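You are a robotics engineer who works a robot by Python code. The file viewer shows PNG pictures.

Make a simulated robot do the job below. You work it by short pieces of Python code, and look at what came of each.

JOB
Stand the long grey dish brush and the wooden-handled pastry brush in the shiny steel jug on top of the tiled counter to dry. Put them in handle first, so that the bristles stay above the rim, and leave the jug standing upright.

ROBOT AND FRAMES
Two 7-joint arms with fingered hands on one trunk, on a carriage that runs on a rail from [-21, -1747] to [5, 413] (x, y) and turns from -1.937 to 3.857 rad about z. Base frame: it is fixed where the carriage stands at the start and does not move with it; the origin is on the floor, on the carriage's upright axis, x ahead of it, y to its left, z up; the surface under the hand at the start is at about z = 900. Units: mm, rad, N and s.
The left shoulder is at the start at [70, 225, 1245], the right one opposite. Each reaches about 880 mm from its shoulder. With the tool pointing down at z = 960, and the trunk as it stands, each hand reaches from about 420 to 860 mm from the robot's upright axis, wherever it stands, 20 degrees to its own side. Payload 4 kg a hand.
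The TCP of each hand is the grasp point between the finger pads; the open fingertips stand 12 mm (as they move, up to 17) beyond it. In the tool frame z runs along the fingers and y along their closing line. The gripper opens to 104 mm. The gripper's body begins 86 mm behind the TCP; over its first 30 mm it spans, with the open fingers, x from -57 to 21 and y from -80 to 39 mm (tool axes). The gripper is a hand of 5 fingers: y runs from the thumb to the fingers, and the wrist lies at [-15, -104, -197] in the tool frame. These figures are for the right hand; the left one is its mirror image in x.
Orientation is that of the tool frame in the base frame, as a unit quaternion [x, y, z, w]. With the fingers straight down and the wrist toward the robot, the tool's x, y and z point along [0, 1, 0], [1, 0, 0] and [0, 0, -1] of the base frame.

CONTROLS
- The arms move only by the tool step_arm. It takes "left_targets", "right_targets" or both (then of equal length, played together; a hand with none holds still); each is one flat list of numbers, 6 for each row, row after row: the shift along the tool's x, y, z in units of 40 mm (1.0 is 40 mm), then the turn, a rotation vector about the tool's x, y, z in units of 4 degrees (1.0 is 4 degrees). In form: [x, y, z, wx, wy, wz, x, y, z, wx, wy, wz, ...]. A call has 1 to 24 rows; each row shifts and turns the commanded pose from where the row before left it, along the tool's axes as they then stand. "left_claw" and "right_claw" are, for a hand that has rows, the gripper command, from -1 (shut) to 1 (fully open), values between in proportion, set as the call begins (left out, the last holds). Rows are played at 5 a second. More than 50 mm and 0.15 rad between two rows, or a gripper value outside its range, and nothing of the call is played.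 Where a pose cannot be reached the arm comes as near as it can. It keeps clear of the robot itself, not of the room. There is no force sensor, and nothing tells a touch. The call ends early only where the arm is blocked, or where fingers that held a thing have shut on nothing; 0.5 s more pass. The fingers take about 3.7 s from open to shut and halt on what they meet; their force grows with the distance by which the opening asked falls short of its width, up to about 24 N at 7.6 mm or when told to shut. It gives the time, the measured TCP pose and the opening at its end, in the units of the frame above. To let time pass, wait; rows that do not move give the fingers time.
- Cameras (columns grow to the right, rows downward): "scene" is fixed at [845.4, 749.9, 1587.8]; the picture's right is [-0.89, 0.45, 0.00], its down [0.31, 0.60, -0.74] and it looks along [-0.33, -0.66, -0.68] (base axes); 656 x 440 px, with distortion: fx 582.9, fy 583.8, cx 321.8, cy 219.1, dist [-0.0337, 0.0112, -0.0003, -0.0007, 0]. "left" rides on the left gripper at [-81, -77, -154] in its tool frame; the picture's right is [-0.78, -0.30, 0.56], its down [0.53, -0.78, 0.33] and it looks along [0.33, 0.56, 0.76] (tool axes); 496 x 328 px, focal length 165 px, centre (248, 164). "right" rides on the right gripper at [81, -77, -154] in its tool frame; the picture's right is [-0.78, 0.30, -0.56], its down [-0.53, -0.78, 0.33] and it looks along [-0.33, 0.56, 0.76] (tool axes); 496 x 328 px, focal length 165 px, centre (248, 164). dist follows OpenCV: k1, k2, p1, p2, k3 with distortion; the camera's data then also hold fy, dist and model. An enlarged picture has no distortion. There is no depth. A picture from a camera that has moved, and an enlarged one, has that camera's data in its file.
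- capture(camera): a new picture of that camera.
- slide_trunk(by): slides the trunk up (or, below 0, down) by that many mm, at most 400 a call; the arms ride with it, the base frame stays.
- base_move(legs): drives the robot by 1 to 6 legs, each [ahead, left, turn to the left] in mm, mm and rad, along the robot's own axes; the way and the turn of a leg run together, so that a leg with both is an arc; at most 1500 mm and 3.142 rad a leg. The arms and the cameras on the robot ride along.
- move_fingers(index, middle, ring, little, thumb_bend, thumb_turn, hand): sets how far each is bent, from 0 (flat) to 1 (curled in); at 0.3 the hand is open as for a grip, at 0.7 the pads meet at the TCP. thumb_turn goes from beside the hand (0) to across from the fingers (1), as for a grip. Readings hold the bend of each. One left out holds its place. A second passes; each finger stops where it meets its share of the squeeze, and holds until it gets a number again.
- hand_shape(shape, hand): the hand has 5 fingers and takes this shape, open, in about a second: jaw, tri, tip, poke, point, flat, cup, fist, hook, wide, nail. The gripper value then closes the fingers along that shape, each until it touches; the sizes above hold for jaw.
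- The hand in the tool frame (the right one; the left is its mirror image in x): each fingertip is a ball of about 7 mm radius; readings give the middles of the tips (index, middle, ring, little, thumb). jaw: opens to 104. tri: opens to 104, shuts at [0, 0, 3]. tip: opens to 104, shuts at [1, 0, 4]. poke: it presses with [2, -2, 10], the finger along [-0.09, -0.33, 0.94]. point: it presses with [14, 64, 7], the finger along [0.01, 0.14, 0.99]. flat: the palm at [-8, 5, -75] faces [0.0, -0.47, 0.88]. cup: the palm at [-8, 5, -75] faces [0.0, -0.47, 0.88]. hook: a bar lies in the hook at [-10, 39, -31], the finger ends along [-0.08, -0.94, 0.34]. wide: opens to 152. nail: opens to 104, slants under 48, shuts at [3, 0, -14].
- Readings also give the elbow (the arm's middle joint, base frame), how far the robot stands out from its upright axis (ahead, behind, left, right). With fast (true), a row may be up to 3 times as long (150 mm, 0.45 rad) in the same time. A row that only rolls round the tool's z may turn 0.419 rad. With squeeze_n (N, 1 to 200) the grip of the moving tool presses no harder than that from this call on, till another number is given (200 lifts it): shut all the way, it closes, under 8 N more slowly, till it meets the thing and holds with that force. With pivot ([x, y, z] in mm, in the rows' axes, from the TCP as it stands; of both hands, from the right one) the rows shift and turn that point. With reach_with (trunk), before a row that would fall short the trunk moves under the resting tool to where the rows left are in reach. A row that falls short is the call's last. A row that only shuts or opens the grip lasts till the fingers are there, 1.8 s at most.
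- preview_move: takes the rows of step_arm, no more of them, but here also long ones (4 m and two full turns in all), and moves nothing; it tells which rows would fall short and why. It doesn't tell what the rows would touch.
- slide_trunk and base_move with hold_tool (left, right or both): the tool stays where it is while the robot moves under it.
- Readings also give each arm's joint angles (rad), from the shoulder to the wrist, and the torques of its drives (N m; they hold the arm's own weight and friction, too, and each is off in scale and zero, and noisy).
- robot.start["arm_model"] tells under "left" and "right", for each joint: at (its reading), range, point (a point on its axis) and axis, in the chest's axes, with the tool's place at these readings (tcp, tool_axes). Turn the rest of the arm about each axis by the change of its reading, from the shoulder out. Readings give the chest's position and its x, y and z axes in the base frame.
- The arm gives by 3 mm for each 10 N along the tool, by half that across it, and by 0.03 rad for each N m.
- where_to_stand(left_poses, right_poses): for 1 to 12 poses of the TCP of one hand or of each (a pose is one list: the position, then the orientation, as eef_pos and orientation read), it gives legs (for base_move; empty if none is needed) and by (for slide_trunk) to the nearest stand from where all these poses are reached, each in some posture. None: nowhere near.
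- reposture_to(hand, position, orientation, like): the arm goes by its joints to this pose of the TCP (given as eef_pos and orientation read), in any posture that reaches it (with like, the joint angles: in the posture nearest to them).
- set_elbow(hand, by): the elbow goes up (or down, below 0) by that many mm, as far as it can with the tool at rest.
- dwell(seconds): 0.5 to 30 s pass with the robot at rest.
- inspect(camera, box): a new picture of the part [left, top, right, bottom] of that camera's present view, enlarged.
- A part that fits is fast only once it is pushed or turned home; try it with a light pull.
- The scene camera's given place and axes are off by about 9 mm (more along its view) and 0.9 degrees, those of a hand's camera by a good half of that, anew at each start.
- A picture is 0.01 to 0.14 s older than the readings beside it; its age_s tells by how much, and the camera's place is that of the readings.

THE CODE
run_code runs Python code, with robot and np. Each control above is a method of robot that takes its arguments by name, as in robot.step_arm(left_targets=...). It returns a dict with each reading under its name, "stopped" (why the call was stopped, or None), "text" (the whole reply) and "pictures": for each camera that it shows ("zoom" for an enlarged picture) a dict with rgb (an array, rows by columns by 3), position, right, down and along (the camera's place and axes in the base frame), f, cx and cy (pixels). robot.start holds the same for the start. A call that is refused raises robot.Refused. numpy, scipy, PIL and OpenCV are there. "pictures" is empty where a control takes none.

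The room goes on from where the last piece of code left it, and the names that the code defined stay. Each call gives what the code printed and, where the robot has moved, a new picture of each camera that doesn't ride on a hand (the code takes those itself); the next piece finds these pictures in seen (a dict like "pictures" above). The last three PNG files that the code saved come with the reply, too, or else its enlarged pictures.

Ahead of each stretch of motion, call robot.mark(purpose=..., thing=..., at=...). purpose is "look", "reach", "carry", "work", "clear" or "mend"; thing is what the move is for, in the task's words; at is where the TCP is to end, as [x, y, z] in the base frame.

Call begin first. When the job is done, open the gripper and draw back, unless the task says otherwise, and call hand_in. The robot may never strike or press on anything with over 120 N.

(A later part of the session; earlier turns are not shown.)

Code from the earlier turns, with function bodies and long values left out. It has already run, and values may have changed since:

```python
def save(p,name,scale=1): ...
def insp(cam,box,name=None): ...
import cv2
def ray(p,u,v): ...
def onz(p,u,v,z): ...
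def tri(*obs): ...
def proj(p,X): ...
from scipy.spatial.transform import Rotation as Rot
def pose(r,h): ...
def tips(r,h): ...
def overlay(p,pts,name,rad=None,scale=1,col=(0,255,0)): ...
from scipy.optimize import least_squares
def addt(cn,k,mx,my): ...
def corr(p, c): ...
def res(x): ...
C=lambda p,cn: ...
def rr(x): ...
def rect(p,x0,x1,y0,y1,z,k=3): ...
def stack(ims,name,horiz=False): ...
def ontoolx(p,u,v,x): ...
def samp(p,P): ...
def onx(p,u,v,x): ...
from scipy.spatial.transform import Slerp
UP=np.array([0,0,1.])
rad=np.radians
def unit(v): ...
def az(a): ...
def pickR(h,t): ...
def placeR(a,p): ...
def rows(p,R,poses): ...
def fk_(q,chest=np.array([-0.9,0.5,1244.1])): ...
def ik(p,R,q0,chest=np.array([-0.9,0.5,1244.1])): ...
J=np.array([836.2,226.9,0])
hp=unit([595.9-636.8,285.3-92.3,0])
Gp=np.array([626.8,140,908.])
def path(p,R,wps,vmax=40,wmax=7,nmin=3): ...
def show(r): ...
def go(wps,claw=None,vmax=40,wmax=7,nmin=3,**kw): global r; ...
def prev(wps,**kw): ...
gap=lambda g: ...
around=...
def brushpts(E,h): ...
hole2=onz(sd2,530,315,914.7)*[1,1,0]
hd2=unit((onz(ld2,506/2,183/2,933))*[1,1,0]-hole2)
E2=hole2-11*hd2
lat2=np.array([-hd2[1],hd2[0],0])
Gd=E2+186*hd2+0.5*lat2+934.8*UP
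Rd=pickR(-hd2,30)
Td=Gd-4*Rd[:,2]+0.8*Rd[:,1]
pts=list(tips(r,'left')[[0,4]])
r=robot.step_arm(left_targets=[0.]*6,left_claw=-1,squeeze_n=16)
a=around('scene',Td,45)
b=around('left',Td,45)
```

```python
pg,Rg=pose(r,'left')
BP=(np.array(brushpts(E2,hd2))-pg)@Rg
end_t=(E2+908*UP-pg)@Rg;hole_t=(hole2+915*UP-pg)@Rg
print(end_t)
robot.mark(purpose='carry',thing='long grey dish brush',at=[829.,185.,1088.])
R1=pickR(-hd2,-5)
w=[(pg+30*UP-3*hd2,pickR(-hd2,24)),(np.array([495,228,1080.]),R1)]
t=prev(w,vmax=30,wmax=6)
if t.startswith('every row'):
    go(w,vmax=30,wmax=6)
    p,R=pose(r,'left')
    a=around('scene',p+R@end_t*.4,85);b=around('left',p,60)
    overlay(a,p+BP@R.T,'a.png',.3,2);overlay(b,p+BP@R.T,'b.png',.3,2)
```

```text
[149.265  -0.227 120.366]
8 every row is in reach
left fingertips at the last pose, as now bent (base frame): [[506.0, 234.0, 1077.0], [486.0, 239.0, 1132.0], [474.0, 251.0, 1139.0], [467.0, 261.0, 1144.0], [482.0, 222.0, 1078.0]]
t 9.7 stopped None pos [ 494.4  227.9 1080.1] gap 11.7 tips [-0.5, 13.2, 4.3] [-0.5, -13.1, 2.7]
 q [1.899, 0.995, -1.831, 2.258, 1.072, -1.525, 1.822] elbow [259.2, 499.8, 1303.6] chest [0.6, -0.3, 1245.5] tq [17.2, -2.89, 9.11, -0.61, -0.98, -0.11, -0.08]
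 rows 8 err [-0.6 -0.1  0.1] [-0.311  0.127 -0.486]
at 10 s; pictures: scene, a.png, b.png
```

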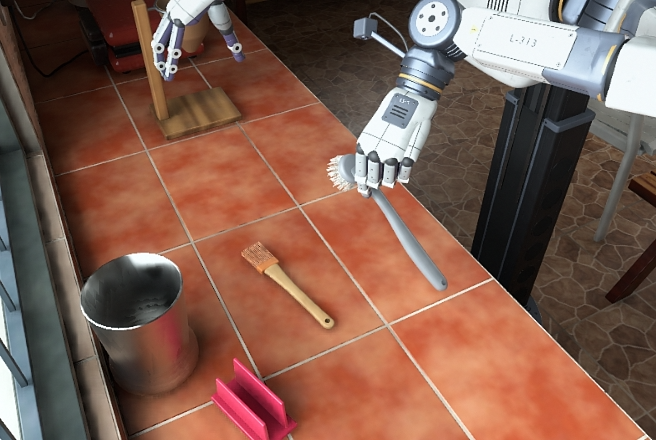

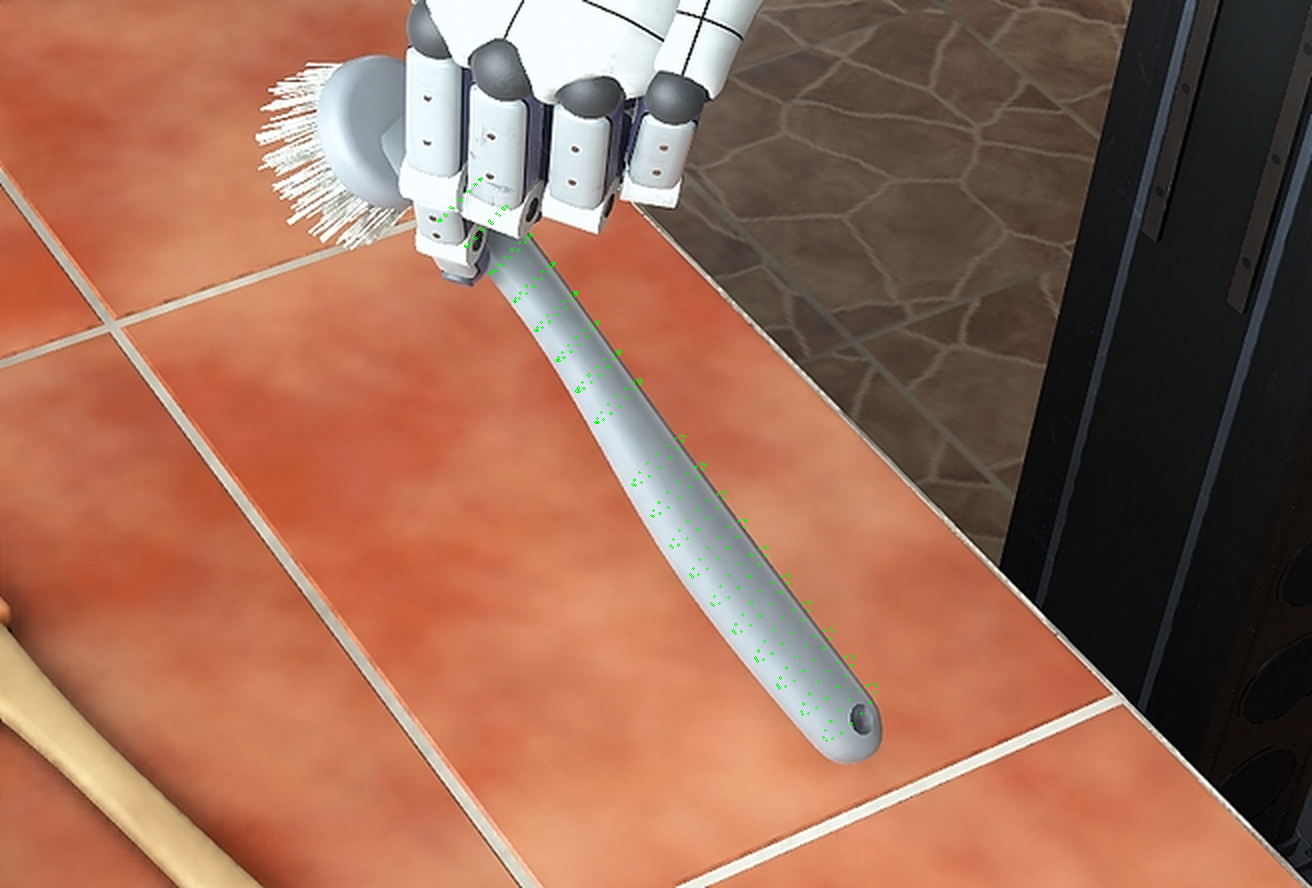

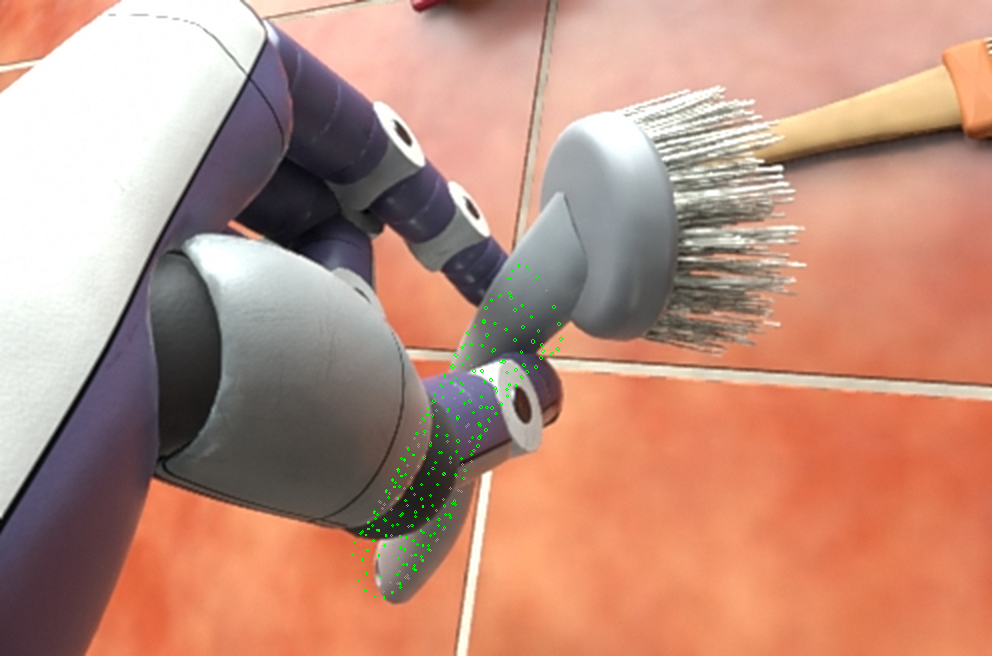

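```python
X,e=tri((a,862/2,718/2),(b,378/2,578/2));ht=(X-p)@R;print(ht,hole_t,e)
end1=end_t+(ht-hole_t);grip_t=np.array([0,0,2.])
def place_pose(end,foot,lean,phi,a_):
    # tool pose so that the chord foot->grip leans by lean toward phi, hand azimuth about a_
    c=unit(grip_t-end);cw=az(phi)*np.sin(rad(lean))+UP*np.cos(rad(lean))
    y=np.array([0,1.,0]);yw=az(a_+90)
    fr=lambda c,y:np.stack([c,unit(y-c*(y@c)),np.cross(c,unit(y-c*(y@c)))],1)
    R=fr(cw,yw)@fr(c,y).T
    return foot-R@end,R
phi=-102
Pf,Rf=place_pose(end1,J+904*UP,17,phi,-95);print(Pf,Rf)
Ph,Rh=place_pose(end1,J+18*az(phi)+1075*UP,8,phi,-92);print(Ph)
sl=Slerp([0,1],Rot.from_matrix([R,Rh]))
w=[(np.array([690,205,1245.]),sl(.7).as_matrix()),(Ph,Rh)]
for q_,Q_ in path(p,R,w): print(q_.round(),(q_+Q_@end1).round())
t=prev(w+[(Pf,Rf)])
```

```text
[135.858  -3.328 113.652] [143.209  -0.324 108.82 ] [0.4, 0.4]
[ 824.798  174.215 1085.436] [[ 0.113  0.993 -0.012]
 [ 0.84  -0.102 -0.534]
 [-0.531  0.051 -0.846]]
[ 827.011  185.024 1262.632]
[ 503.  227. 1093.] [439. 337. 952.]
[ 520.  225. 1117.] [464. 331. 970.]
[ 544.  223. 1148.] [497. 322. 993.]
[ 571.  220. 1176.] [ 532.  311. 1015.]
[ 601.  216. 1201.] [ 570.  299. 1034.]
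[ 633.  212. 1223.] [ 610.  286. 1050.]
[ 669.  208. 1239.] [ 653.  271. 1061.]
[ 706.  203. 1249.] [ 697.  256. 1067.]
[ 744.  198. 1256.] [ 741.  241. 1071.]
[ 782.  192. 1260.] [ 784.  226. 1074.]
[ 812.  187. 1262.] [ 816.  215. 1075.]
[ 827.  185. 1263.] [ 832.  209. 1075.]
17 left hand would fall short: row 12 (row 12: the arm is stretched; short by 21.0 mm and 0.052 rad; another posture of the arm reaches the last pose; with reach_with the robot looks for a place from which the rows are in reach)
left fingertips at the last pose, as now bent (base frame): [[838.0, 172.0, 1085.0], [825.0, 214.0, 1133.0], [824.0, 232.0, 1128.0], [825.0, 245.0, 1127.0], [811.0, 175.0, 1084.0]]
at 10 s; pictures: scene
```

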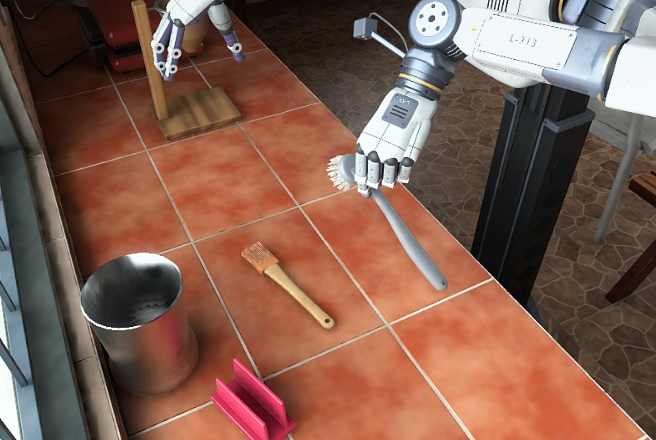

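```python
phi=-108
Pf,Rf=place_pose(end1,J+904*UP,17,phi,-95)
Ph,Rh=place_pose(end1,J+[-14,-8,1078],7,-135,-78)
for P_,R_ in ((Ph,Rh),(Pf,Rf)): print(P_,np.linalg.norm(P_+R_@[15,-104,-197]-[70,225,1245]))
sl=Slerp([0,1],Rot.from_matrix([R,Rh]))
w=[(np.array([670,210,1252.]),sl(.7).as_matrix()),(Ph,Rh)]
t=prev(w+[(Pf,Rf)])
if t.startswith('every row'):
    robot.mark(purpose='carry',thing='long grey dish brush',at=[float(v) for v in Pf.round()])
    go(w,vmax=36,wmax=6)
    p,R=pose(r,'left')
    a=around('scene',J+1060*UP,100);b=around('left',J+1000*UP,60)
    ring=lambda z,rr_,c=J:[c+rr_*az(k)+z*UP for k in range(0,360,10)]
    overlay(a,ring(1050.8,60.5)+[p+R@end1],'a.png',.6,2);overlay(b,ring(1050.8,60.5)+[p+R@end1],'b.png',.6,2)
```

```text
[ 805.555  204.059 1265.956] 613.4616459682462
[ 819.204  175.716 1085.428] 651.9049388066619
17 every row is in reach
left fingertips at the last pose, as now bent (base frame): [[833.0, 174.0, 1085.0], [818.0, 216.0, 1132.0], [817.0, 234.0, 1128.0], [819.0, 247.0, 1127.0], [806.0, 177.0, 1084.0]]
t 12.7 stopped None pos [ 802.5  205.4 1265.9] gap 11.7 tips [-0.5, 13.2, 4.3] [-0.5, -13.1, 2.7]
 q [1.742, 0.606, -1.429, 0.906, 1.768, -0.806, 0.675] elbow [357.7, 399.9, 1297.7] chest [0.1, -0.1, 1244.6] tq [29.46, -1.1, 8.4, 1.7, 0.15, 1.18, -0.09]
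 rows 13 err [-3.055  1.341 -0.056] [0.317 0.132 0.255]
at 13 s; pictures: scene, a.png, b.png
```

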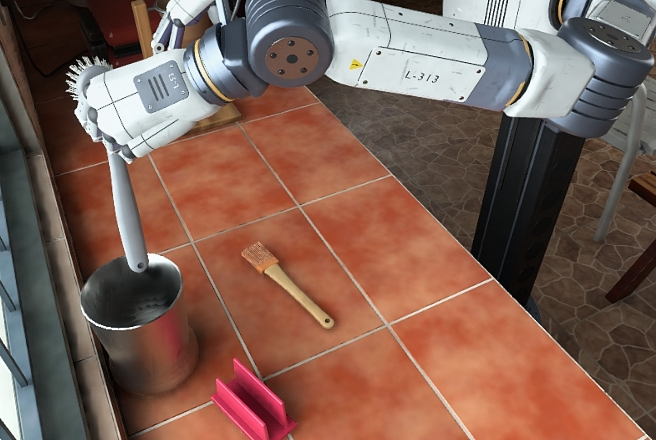

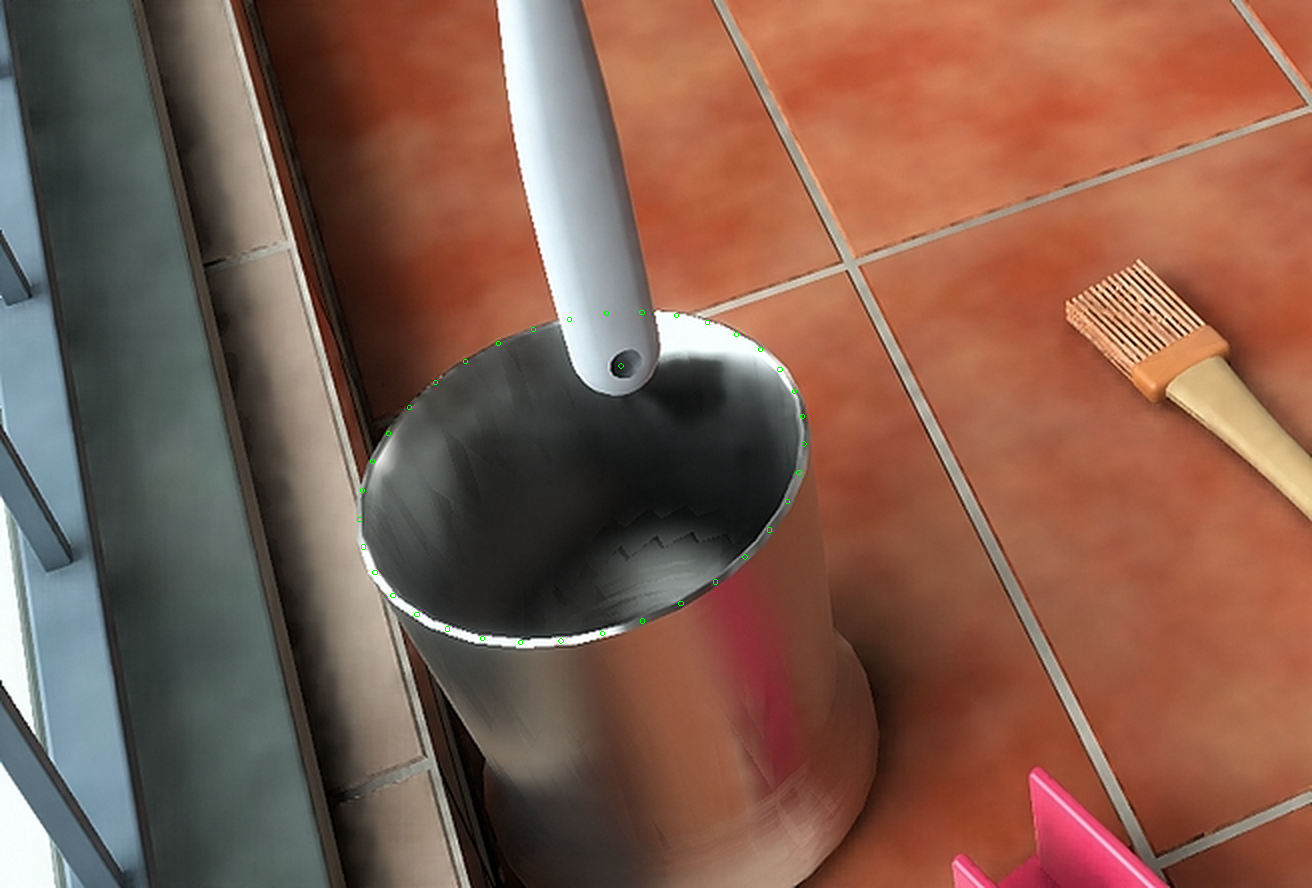

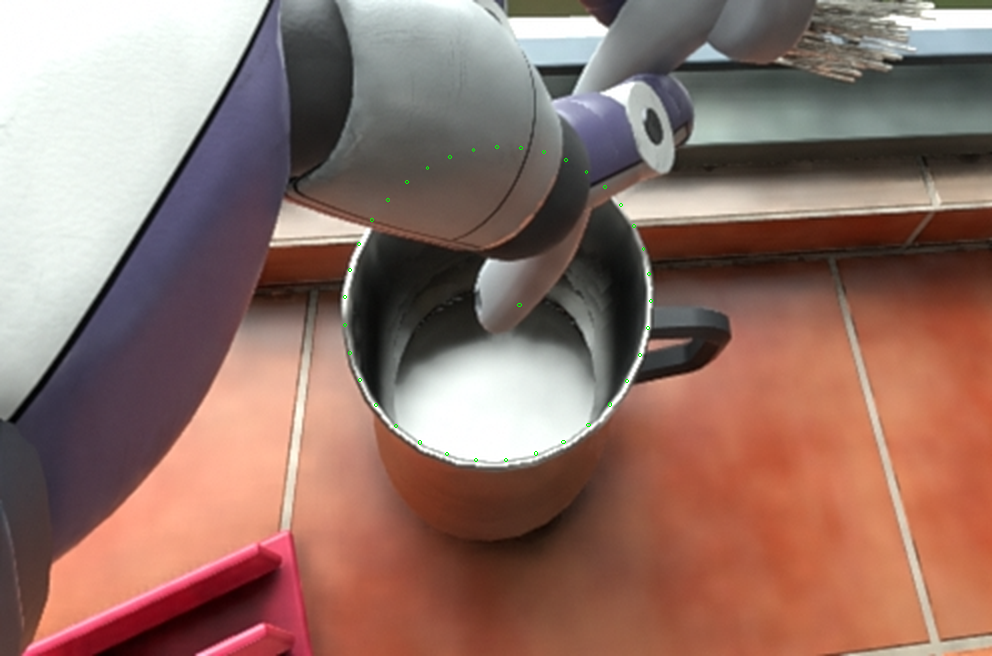

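```python
X,e=tri((a,626/2,363/2),(b,479/2,303/2));ht2=(X-p)@R;print(ht2,ht,hole_t,e)
b2=around('left',J+950*UP,27)
pts=ring(903,55)+ring(900,58)
overlay(b2,pts,'b.png',.3,2)
ed=[(425,312),(450,297),(555,302),(578,325),(395,385),(596,385),(410,330),(590,350)]
for z in (900,905,910,920,930,940): print(z,[round(float(np.linalg.norm((onz(b,u/2,v/2,z)-J)[:2])),1) for u,v in ed])
print('outer foot',[round(float(np.linalg.norm((onz(b,u/2,v/2,901)-J)[:2])),1) for u,v in [(490,540),(430,523),(555,520)]])
print('tile',onz(b,935/2,648/2,899.6))
```

```text
[142.849  -0.67  105.795] [135.858  -3.328 113.652] [143.209  -0.324 108.82 ] [1.2, 1.2]
900 [57.7, 56.6, 56.8, 56.5, 51.4, 53.7, 56.9, 55.3]
905 [56.2, 54.9, 55.2, 55.1, 50.8, 53.1, 55.6, 54.3]
910 [54.7, 53.2, 53.5, 53.8, 50.2, 52.5, 54.3, 53.2]
920 [51.8, 49.9, 50.3, 51.1, 49.2, 51.4, 51.9, 51.2]
930 [48.9, 46.5, 47.0, 48.6, 48.3, 50.4, 49.6, 49.4]
940 [46.2, 43.3, 43.9, 46.2, 47.6, 49.6, 47.4, 47.7]
outer foot [61.2, 60.3, 62.8]
tile [713.984  27.652 899.6  ]
at 13 s; pictures: b.png
```

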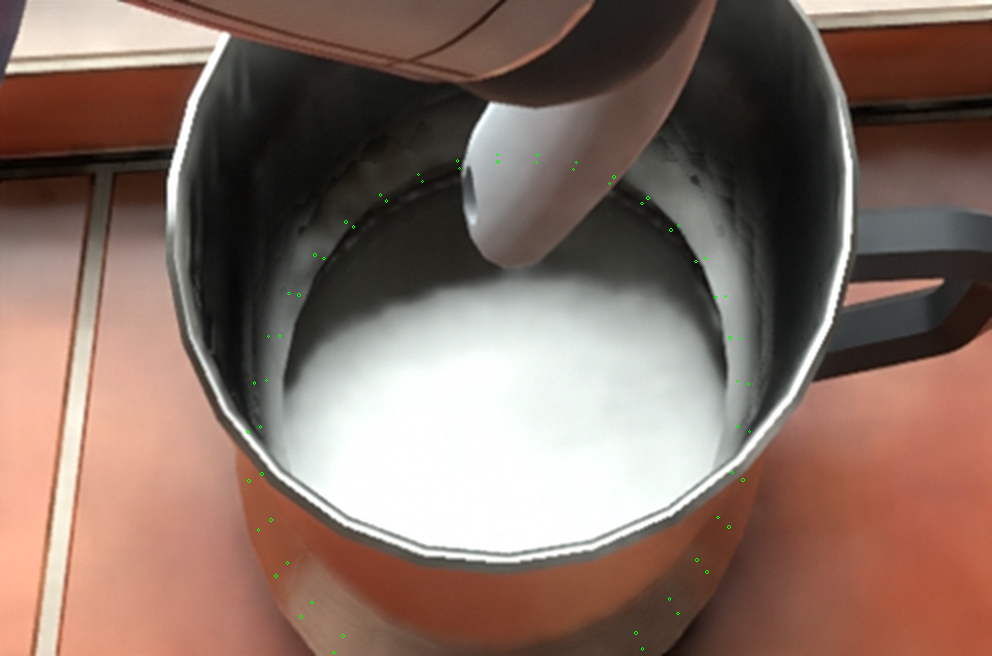

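```python
end2=end_t+(ht2-hole_t)
Pf,Rf=place_pose(end2,J+[-3,1,904],17.5,phi,-96)
Pm,Rm=place_pose(end2,J+[-7,-4,950],15,phi-4,-92)
w=[(Pm,Rm),(Pf,Rf)]
t=prev(w,vmax=24)
if t.startswith('every row'):
    go(w,vmax=24)
    p,R=pose(r,'left');print('foot',p+R@end2)
    a=around('scene',J+1060*UP,75);b=around('left',J+1010*UP,85)
    overlay(a,ring(1050.8,60.5),'a.png',.6,2);overlay(b,ring(1050.8,60.5)+[p+R@end2,p+R@ht2],'b.png',.6,2)
```

```text
10 every row is in reach
left fingertips at the last pose, as now bent (base frame): [[832.0, 170.0, 1085.0], [820.0, 216.0, 1130.0], [819.0, 233.0, 1125.0], [821.0, 246.0, 1123.0], [806.0, 174.0, 1084.0]]
t 15.2 stopped None pos [ 820.3  175.1 1085.7] gap 11.0 tips [-0.5, 13.2, 4.3] [-2.2, -13.7, 3.7]
 q [1.496, 0.304, -1.26, 0.363, 1.955, -0.939, -0.103] elbow [402.3, 310.5, 1222.7] chest [-0.3, 0.1, 1244.5] tq [32.17, 0.71, 4.35, 3.8, 0.53, 0.6, -0.07]
 rows 10 err [ 4.562 -0.086  0.431] [-0.159 -0.527  0.242]
foot [839.207 227.387 904.453]
at 15 s; pictures: scene, a.png, b.png
```

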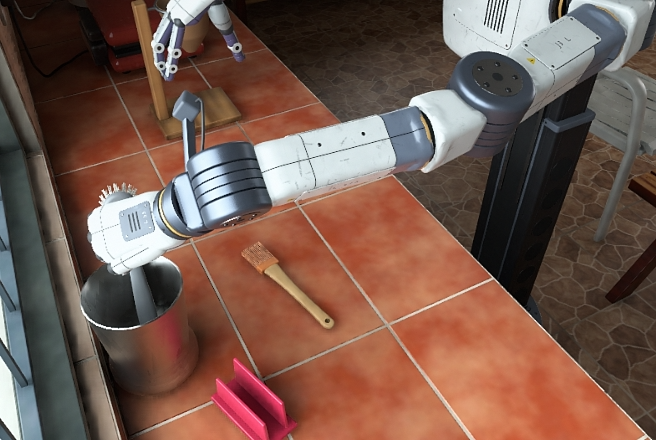

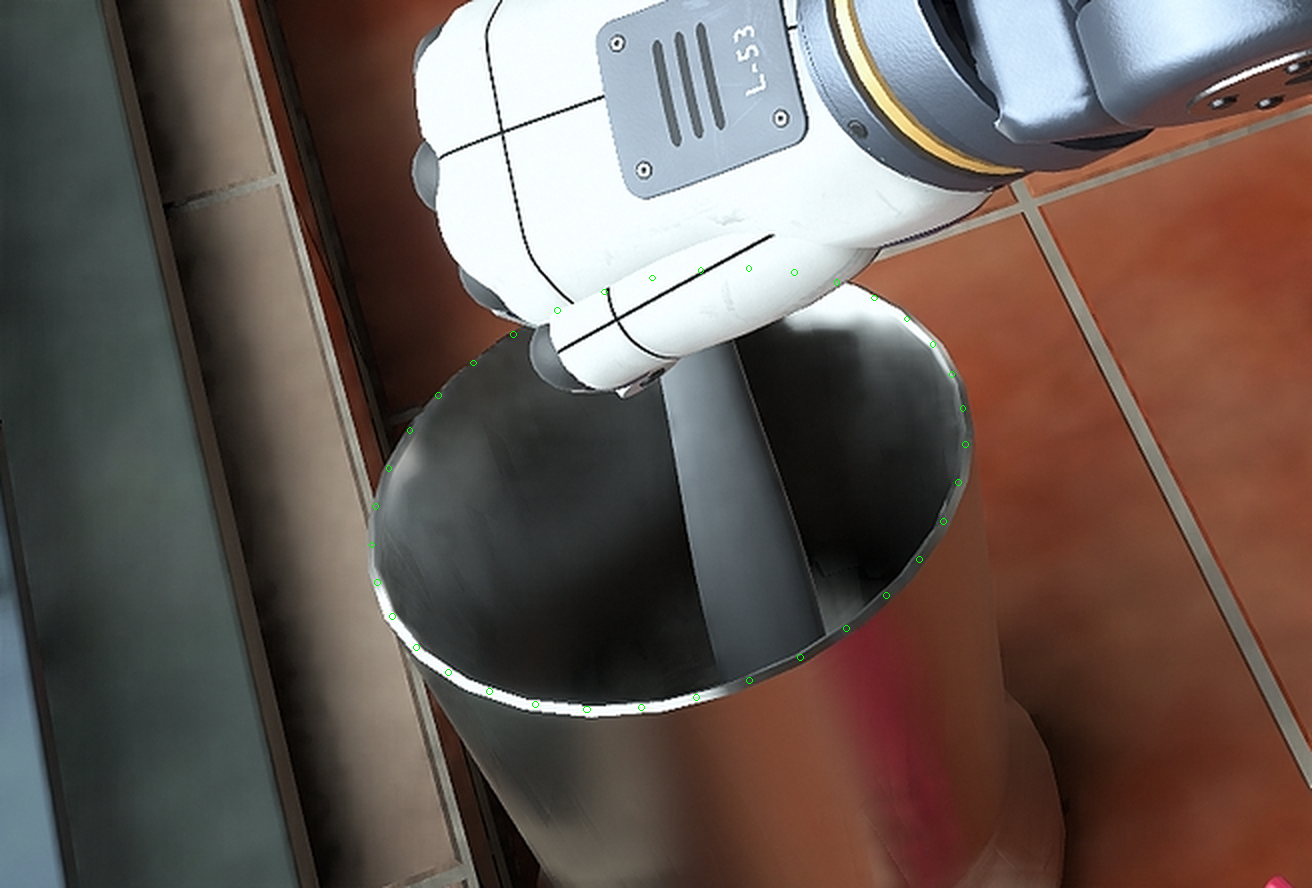

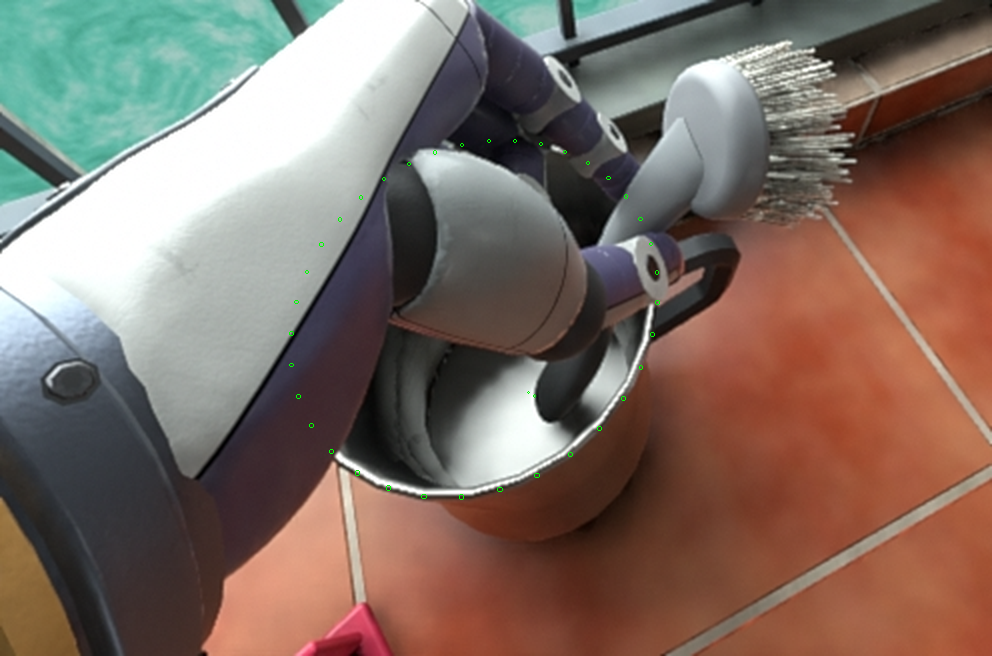

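```python
Pc=p-55*R[:,2]+15*UP
robot.mark(purpose='clear',thing='long grey dish brush',at=[float(v) for v in Pc.round()])
r=robot.step_arm(left_targets=[0.]*6,left_claw=gap(40));show(r)
p,R=pose(r,'left')
a=around('scene',J+1060*UP,75);b=around('left',J+1030*UP+25*az(phi),65);c=around('right',J+1060*UP,60)
overlay(a,ring(1050.8,60.5),'a.png',.6,1);overlay(b,ring(1050.8,60.5)+[J+906*UP],'b.png',.6,2);save(c,'c.png')
```

```text
t 16.7 stopped None pos [ 820.1  175.4 1085.5] gap 39.8 tips [0.0, 26.4, 3.6] [-0.7, -27.5, 3.4]
 q [1.499, 0.291, -1.253, 0.337, 1.96, -0.951, -0.124] elbow [401.7, 305.0, 1226.4] chest [-0.2, 0.2, 1244.5] tq [32.42, -0.59, 4.42, 3.83, 0.66, 0.52, -0.12]
at 17 s; pictures: scene, a.png, b.png, c.png
```

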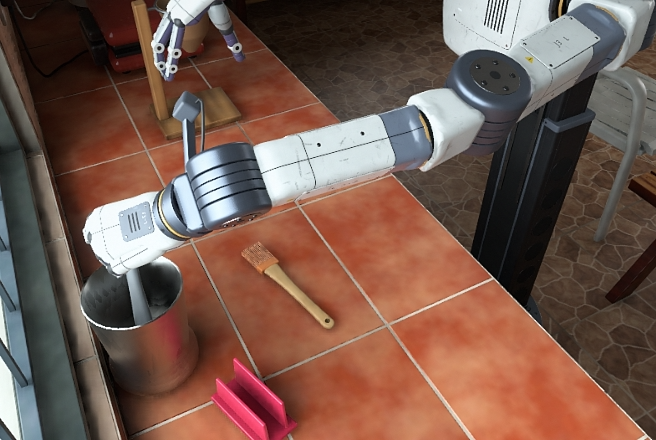

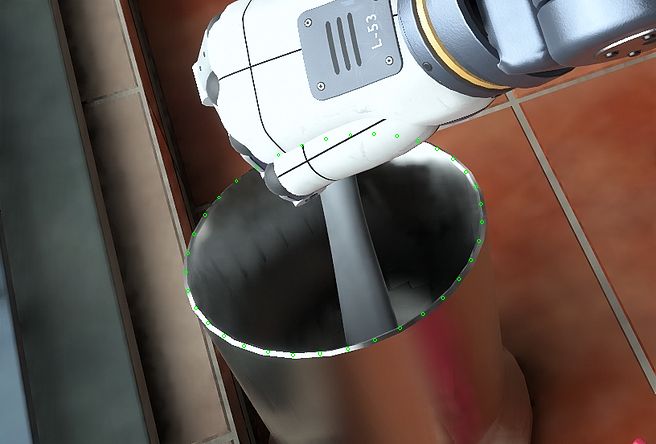

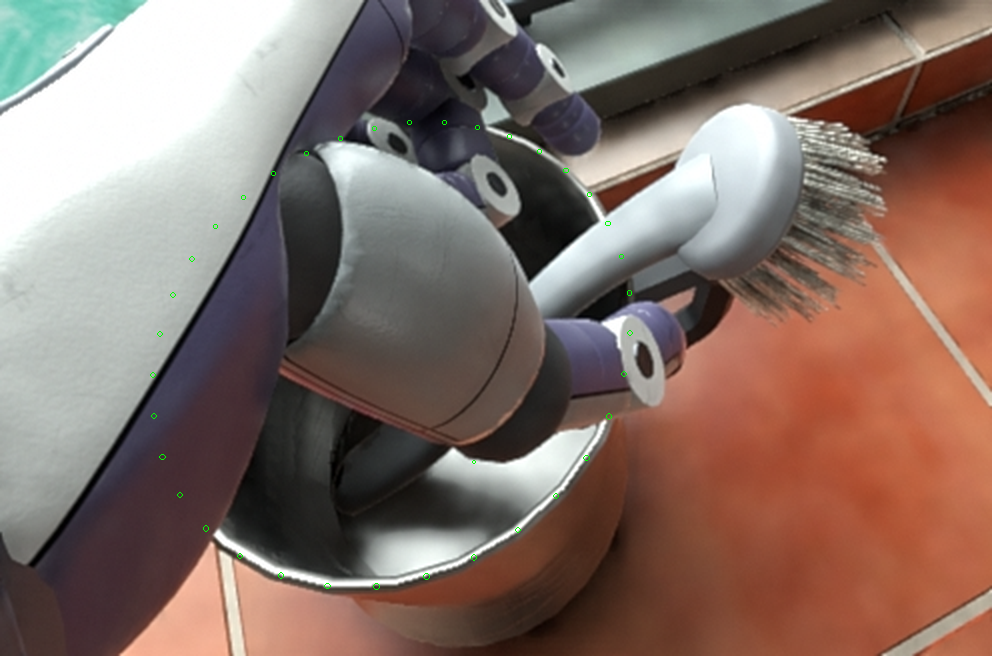

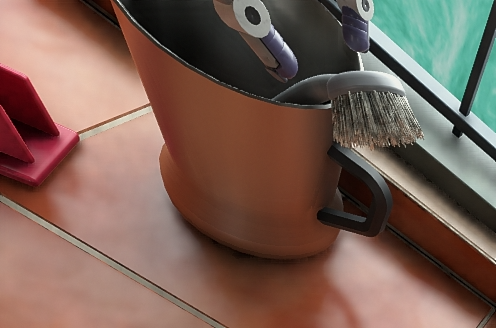

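```python
Hc=np.array([826,140,1075.])
c=around('right',Hc,27);b=around('left',Hc+[0,8,0],30)
save(c,'c.png',2);save(b,'b.png',2)
print(c['position'],b['position'])
```

```text
[ 543.808    4.169 1304.323] [ 734.276  211.308 1254.849]
at 17 s; pictures: c.png, b.png
```

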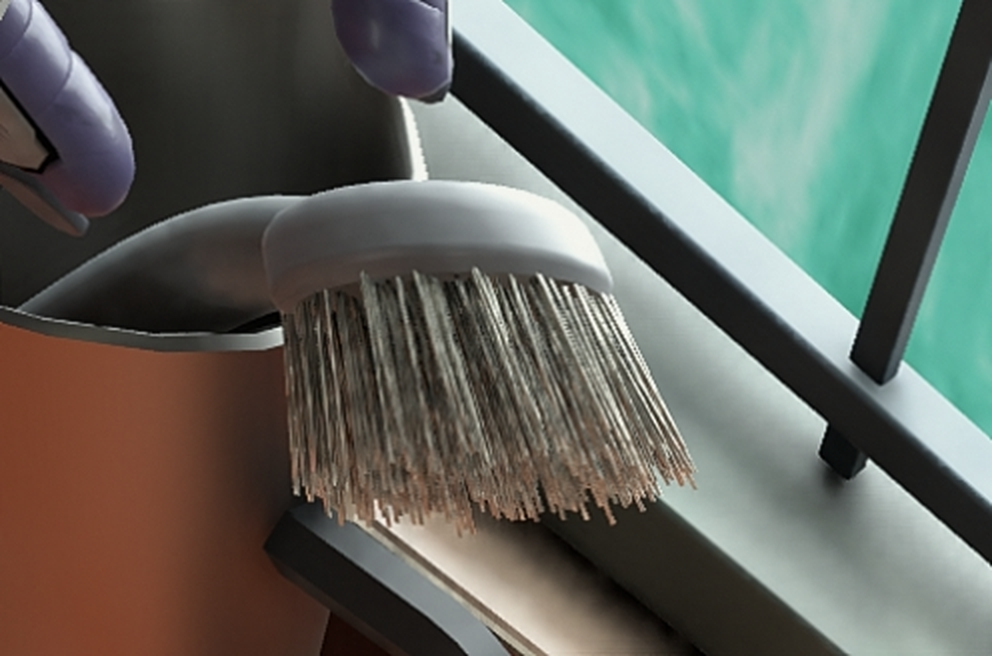

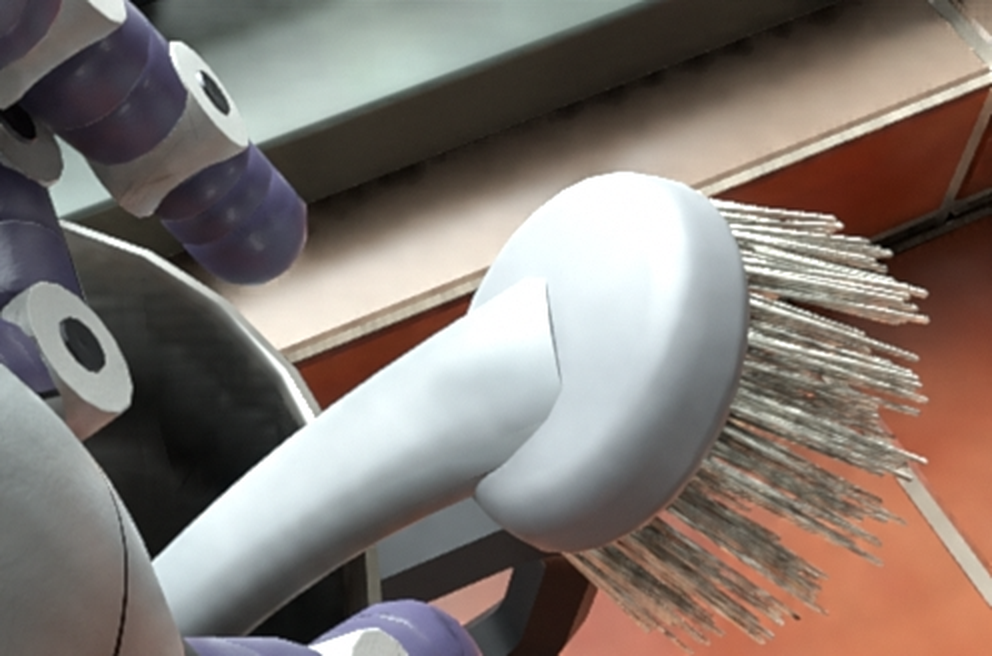

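```python
print('disc',tri((c,437/2,250/2),(b,610/2,362/2)),'tips',tri((c,495/2,490/2),(b,775/2,430/2)))
print('index tip',tri((c,392/2,45/2),(b,255/2,230/2)),tips(r,'left')[0])
def headpts(cn,n,l=27.5,rt=25):
    n=unit(n);u=unit(np.cross(n,UP if abs(n[2])<.95 else [1,0,0]));v=np.cross(n,u)
    th=np.linspace(0,2*np.pi,36,endpoint=False);cir=np.outer(np.cos(th),u)+np.outer(np.sin(th),v)
    return cn-4*n+20*cir,cn+4*n+20.5*cir,cn+l*n+rt*cir
Dc=tri((c,437/2,250/2),(b,610/2,362/2))[0]
tipobs=[(c,[(295,495),(340,523),(465,530),(610,522),(695,485)]),(b,[(835,217),(890,255),(927,295),(922,400),(915,462),(895,520),(825,608),(768,640),(700,643)])]
def f(x):
    n=np.array([x[0],-1,x[1]]);T=headpts(Dc,n,x[2],x[3]);o=[]
    for cam,l in tipobs:
        hull=cv2.convexHull((proj(cam,np.vstack(T))*2).astype(np.float32))
        o+=[cv2.pointPolygonTest(hull,(float(u),float(v)),True) for u,v in l]
    return o
s=least_squares(f,[0,-1,27,25],diff_step=1e-2,x_scale=[.05,.05,1,1]) 
s=least_squares(f,s.x+[.03,0,0,0],diff_step=1e-2,x_scale=[.05,.05,1,1]);print(s.x,np.round(s.fun,1))
T=headpts(Dc,[s.x[0],-1,s.x[1]],s.x[2],s.x[3]);print([(t[:,2].min().round(1),t[:,2].mean().round(1),t[:,2].max().round(1)) for t in T])
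stack([overlay(c,np.vstack(T),None,.3),overlay(b,np.vstack(T),None,.3)],'a.png',True)
```

```text
disc (array([ 811.9,  143.6, 1089.2]), [0.9, 0.9]) tips (array([ 802.8,  125.8, 1072.6]), [0.5, 0.5])
index tip (array([ 845.7,  169.9, 1085.1]), [0.2, 0.2]) [ 846.183  170.06  1084.458]
[-0.011 -1.51  23.574 27.287] [ -3.5  -0.7  10.9  -3.8 -12.5   2.4  -6.5 -17.5  11.4  11.5   7.5  -0.6  -5.5   2.9]
[(np.float64(1081.5), np.float64(1092.5), np.float64(1103.6)), (np.float64(1074.5), np.float64(1085.9), np.float64(1097.2)), (np.float64(1054.5), np.float64(1069.5), np.float64(1084.6))]
at 17 s; pictures: a.png
```

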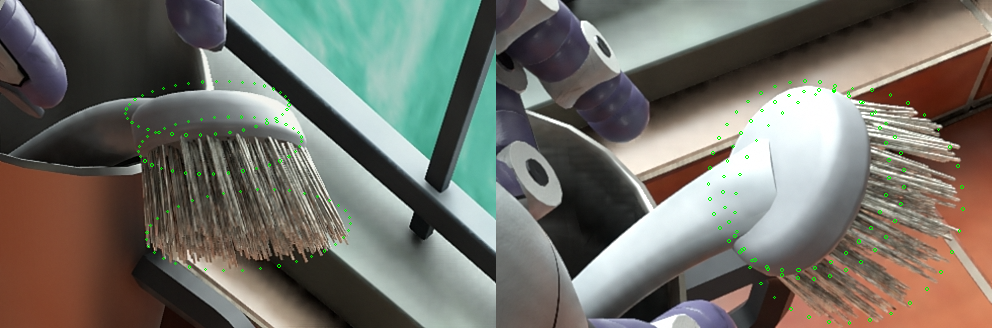

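```python
disc=[(c,[(263,240),(300,203),(400,181),(500,186),(570,217),(610,275)]),(b,[(478,290),(530,212),(620,172),(700,194),(748,290),(725,410),(660,512),(570,551),(500,530)])]
def f(x):
    T=headpts(x[4:7],[x[0],-1,x[1]],x[2],x[3]);o=[]
    for O,PP,wt in ((tipobs,np.vstack(T),.5),(disc,np.vstack(T[:2]),1)):
        for cam,l in O:
            uv=proj(cam,PP)*2
            from scipy.spatial import ConvexHull
            eq=ConvexHull(uv).equations
            o+=[wt*(eq[:,:2]@[u,v]+eq[:,2]).max() for u,v in l]
    return o
s=least_squares(f,np.r_[-.5,-.93,26,25,Dc]);print(s.x,np.round(s.fun,1))
T=headpts(s.x[4:7],[s.x[0],-1,s.x[1]],s.x[2],s.x[3]);print([(t[:,2].min().round(1),t[:,2].mean().round(1),t[:,2].max().round(1)) for t in T])
HEAD=np.vstack(T)
stack([overlay(c,list(HEAD)+ring(1050.8,60.5),None,.3),overlay(b,list(HEAD)+ring(1050.8,60.5),None,.3)],'a.png',True)
```

```text
[  -0.565   -0.745   24.634   25.337  815.337  144.037 1084.5  ] [ 4.8  0.7 -0.5  3.7  3.2  0.5 -2.2  3.8 -4.2 -1.6  0.  -0.9 -1.6 -1.5 -1.8 -0.7  2.5  1.8 -4.9  9.8  2.1  1.8 -2.5  4.4  2.7  0.7  1.5  1.7  8.4]
[(np.float64(1069.9), np.float64(1086.7), np.float64(1103.5)), (np.float64(1065.1), np.float64(1082.3), np.float64(1099.5)), (np.float64(1049.8), np.float64(1071.1), np.float64(1092.3))]
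at 17 s; pictures: a.png
```

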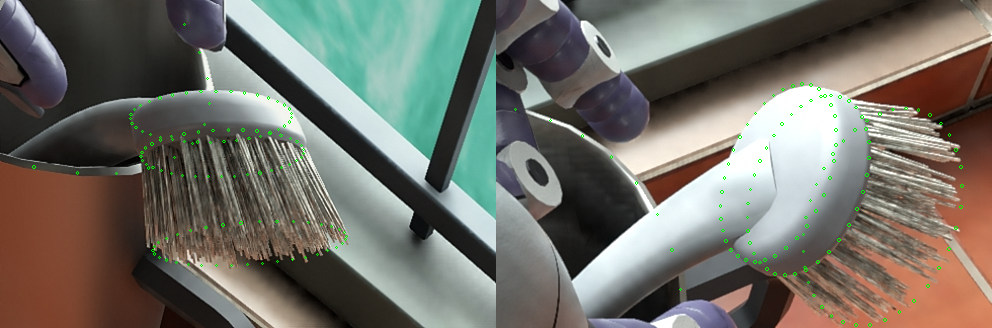

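```python
a=around('scene',Gp,37);c=around('right',Gp,27)
lp=np.array([hp[1],-hp[0],0]);print(hp,lp)
Fc=np.array([626.8,140.5,0])
box=[Fc+i*8.5*hp+j*18*lp+z*UP for i in(-1,1) for j in (-1,1) for z in (900.5,912.5)]
overlay(a,box,'a.png',.3,2);overlay(c,box,'c.png',.3,2)
```

```text
[-0.207  0.978  0.   ] [0.978 0.207 0.   ]
at 17 s; pictures: a.png, c.png
```

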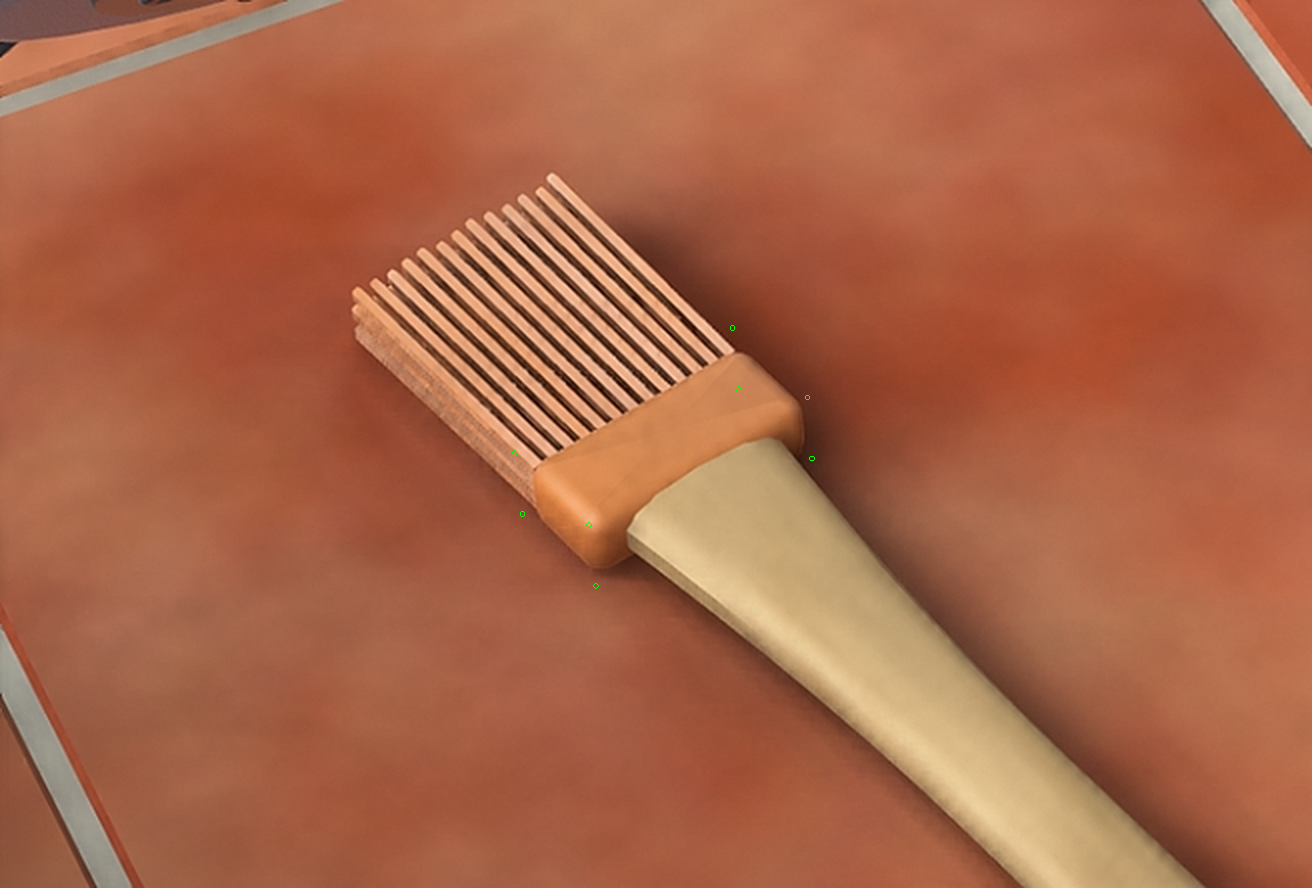

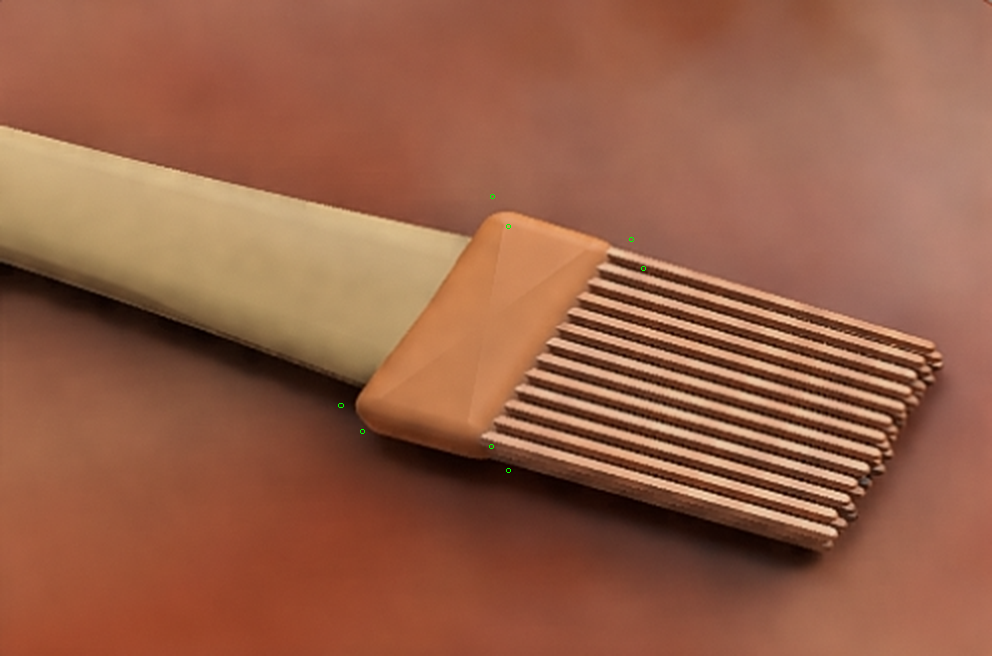

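```python
Rp=pickR(hp,36);Gp=Fc-1*hp+907.6*UP;Tp=Gp-3.6*Rp[:,2]+0.6*Rp[:,1]
p,R=pose(r,'left');sl=Slerp([0,1],Rot.from_matrix([R,Rp]))
w=[(p+[-8,28,30],R),(np.array([745,200,1115.]),sl(.22).as_matrix()),(np.array([655,155,1030.]),sl(.72).as_matrix()),(Tp+40*UP,Rp)]
t=prev(w+[(Tp,Rp)],vmax=34,wmax=7)
if t.startswith('every row'):
    robot.mark(purpose='reach',thing='wooden-handled pastry brush',at=[float(v) for v in Tp.round()])
    go(w,claw=gap(56),vmax=34,wmax=7)
    a=around('scene',Gp+20*UP,50);b=around('left',Gp+15*UP,55)
    overlay(a,box,'a.png',.3,1);overlay(b,box,'b.png',.3,2)
    save(around('scene',J+1040*UP,75),'c.png')
```

```text
16 every row is in reach
left fingertips at the last pose, as now bent (base frame): [[653.0, 145.0, 910.0], [628.0, 115.0, 957.0], [623.0, 122.0, 974.0], [621.0, 128.0, 986.0], [599.0, 133.0, 911.0]]
t 20.2 stopped None pos [626.  137.4 951. ] gap 54.4 tips [-0.5, 35.2, 4.2] [1.4, -36.6, 2.9]
 q [1.642, 0.169, -2.075, 1.365, 1.0, -1.569, 1.314] elbow [409.7, 265.4, 1262.5] chest [0.6, 0.2, 1248.6] tq [26.95, -0.43, 7.3, -0.64, -0.98, -0.64, -0.05]
 rows 14 err [-2.033 -0.176  0.488] [0.082 0.383 0.022]
at 20 s; pictures: scene, a.png, b.png, c.png
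```

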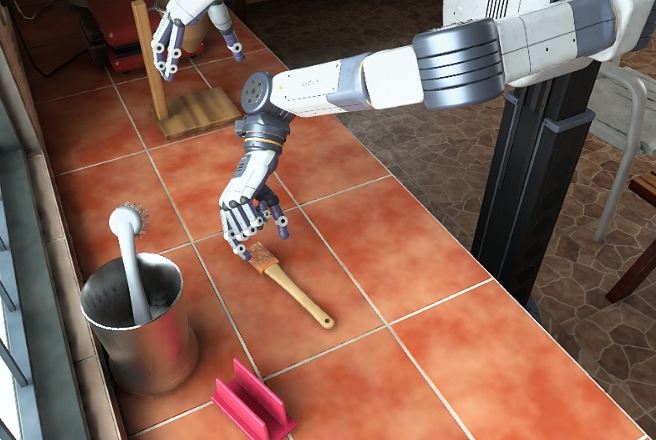

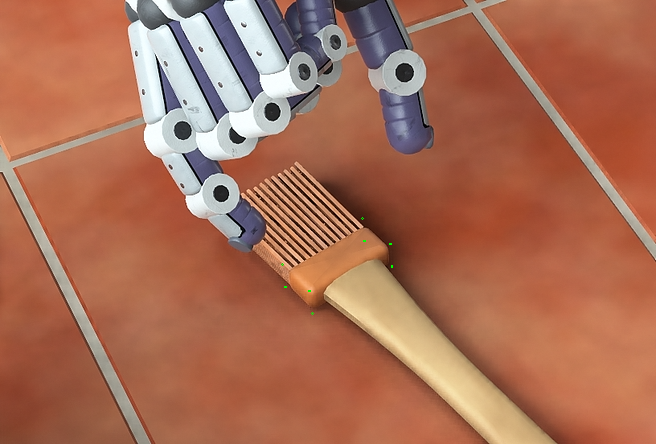

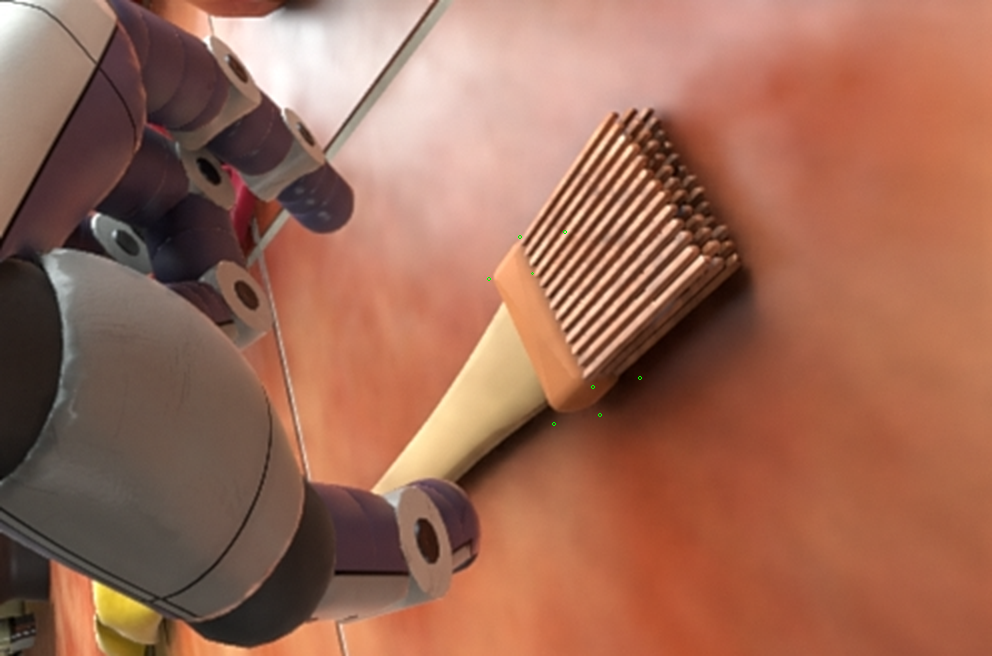

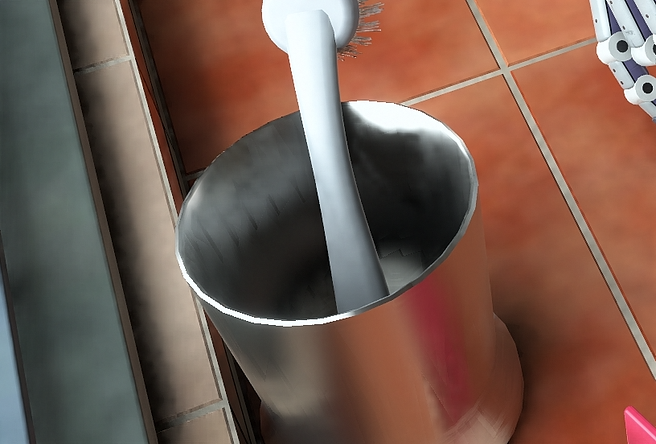

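```python
Gp=Fc+0*hp+908.0*UP;Tp=Gp-3.6*Rp[:,2]+0.6*Rp[:,1]
go([(Tp,Rp)],vmax=20)
pts=list(tips(r,'left')[[0,4]]);print(pts,Gp,[((q-Fc)@hp,(q-Fc)@lp) for q in pts])
a=around('scene',Gp+5*UP,37);b=around('left',Gp,40)
overlay(a,pts,'a.png',7,2);overlay(b,box,'b.png',.3,2)
```

```text
t 21.4 stopped None pos [629.5 137.5 912.8] gap 54.4 tips [-0.5, 35.2, 4.2] [1.4, -36.6, 2.9]
 q [1.536, 0.168, -2.049, 1.309, 0.902, -1.552, 1.321] elbow [409.5, 265.1, 1226.3] chest [0.4, -0.0, 1248.8] tq [27.43, 0.13, 7.22, -0.23, -0.99, -0.59, 0.0]
 rows 4 err [ 1.674 -1.054  1.888] [-0.294 -0.199 -0.155]
[array([663.545, 146.706, 909.179]), array([593.1  , 132.778, 911.175])] [626.8 140.5 908. ] [(np.float64(-1.5467275419525286), np.float64(37.23333404742427)), (np.float64(-0.5673113496148987), np.float64(-34.56913384098838))]
at 21 s; pictures: scene, a.png, b.png
```

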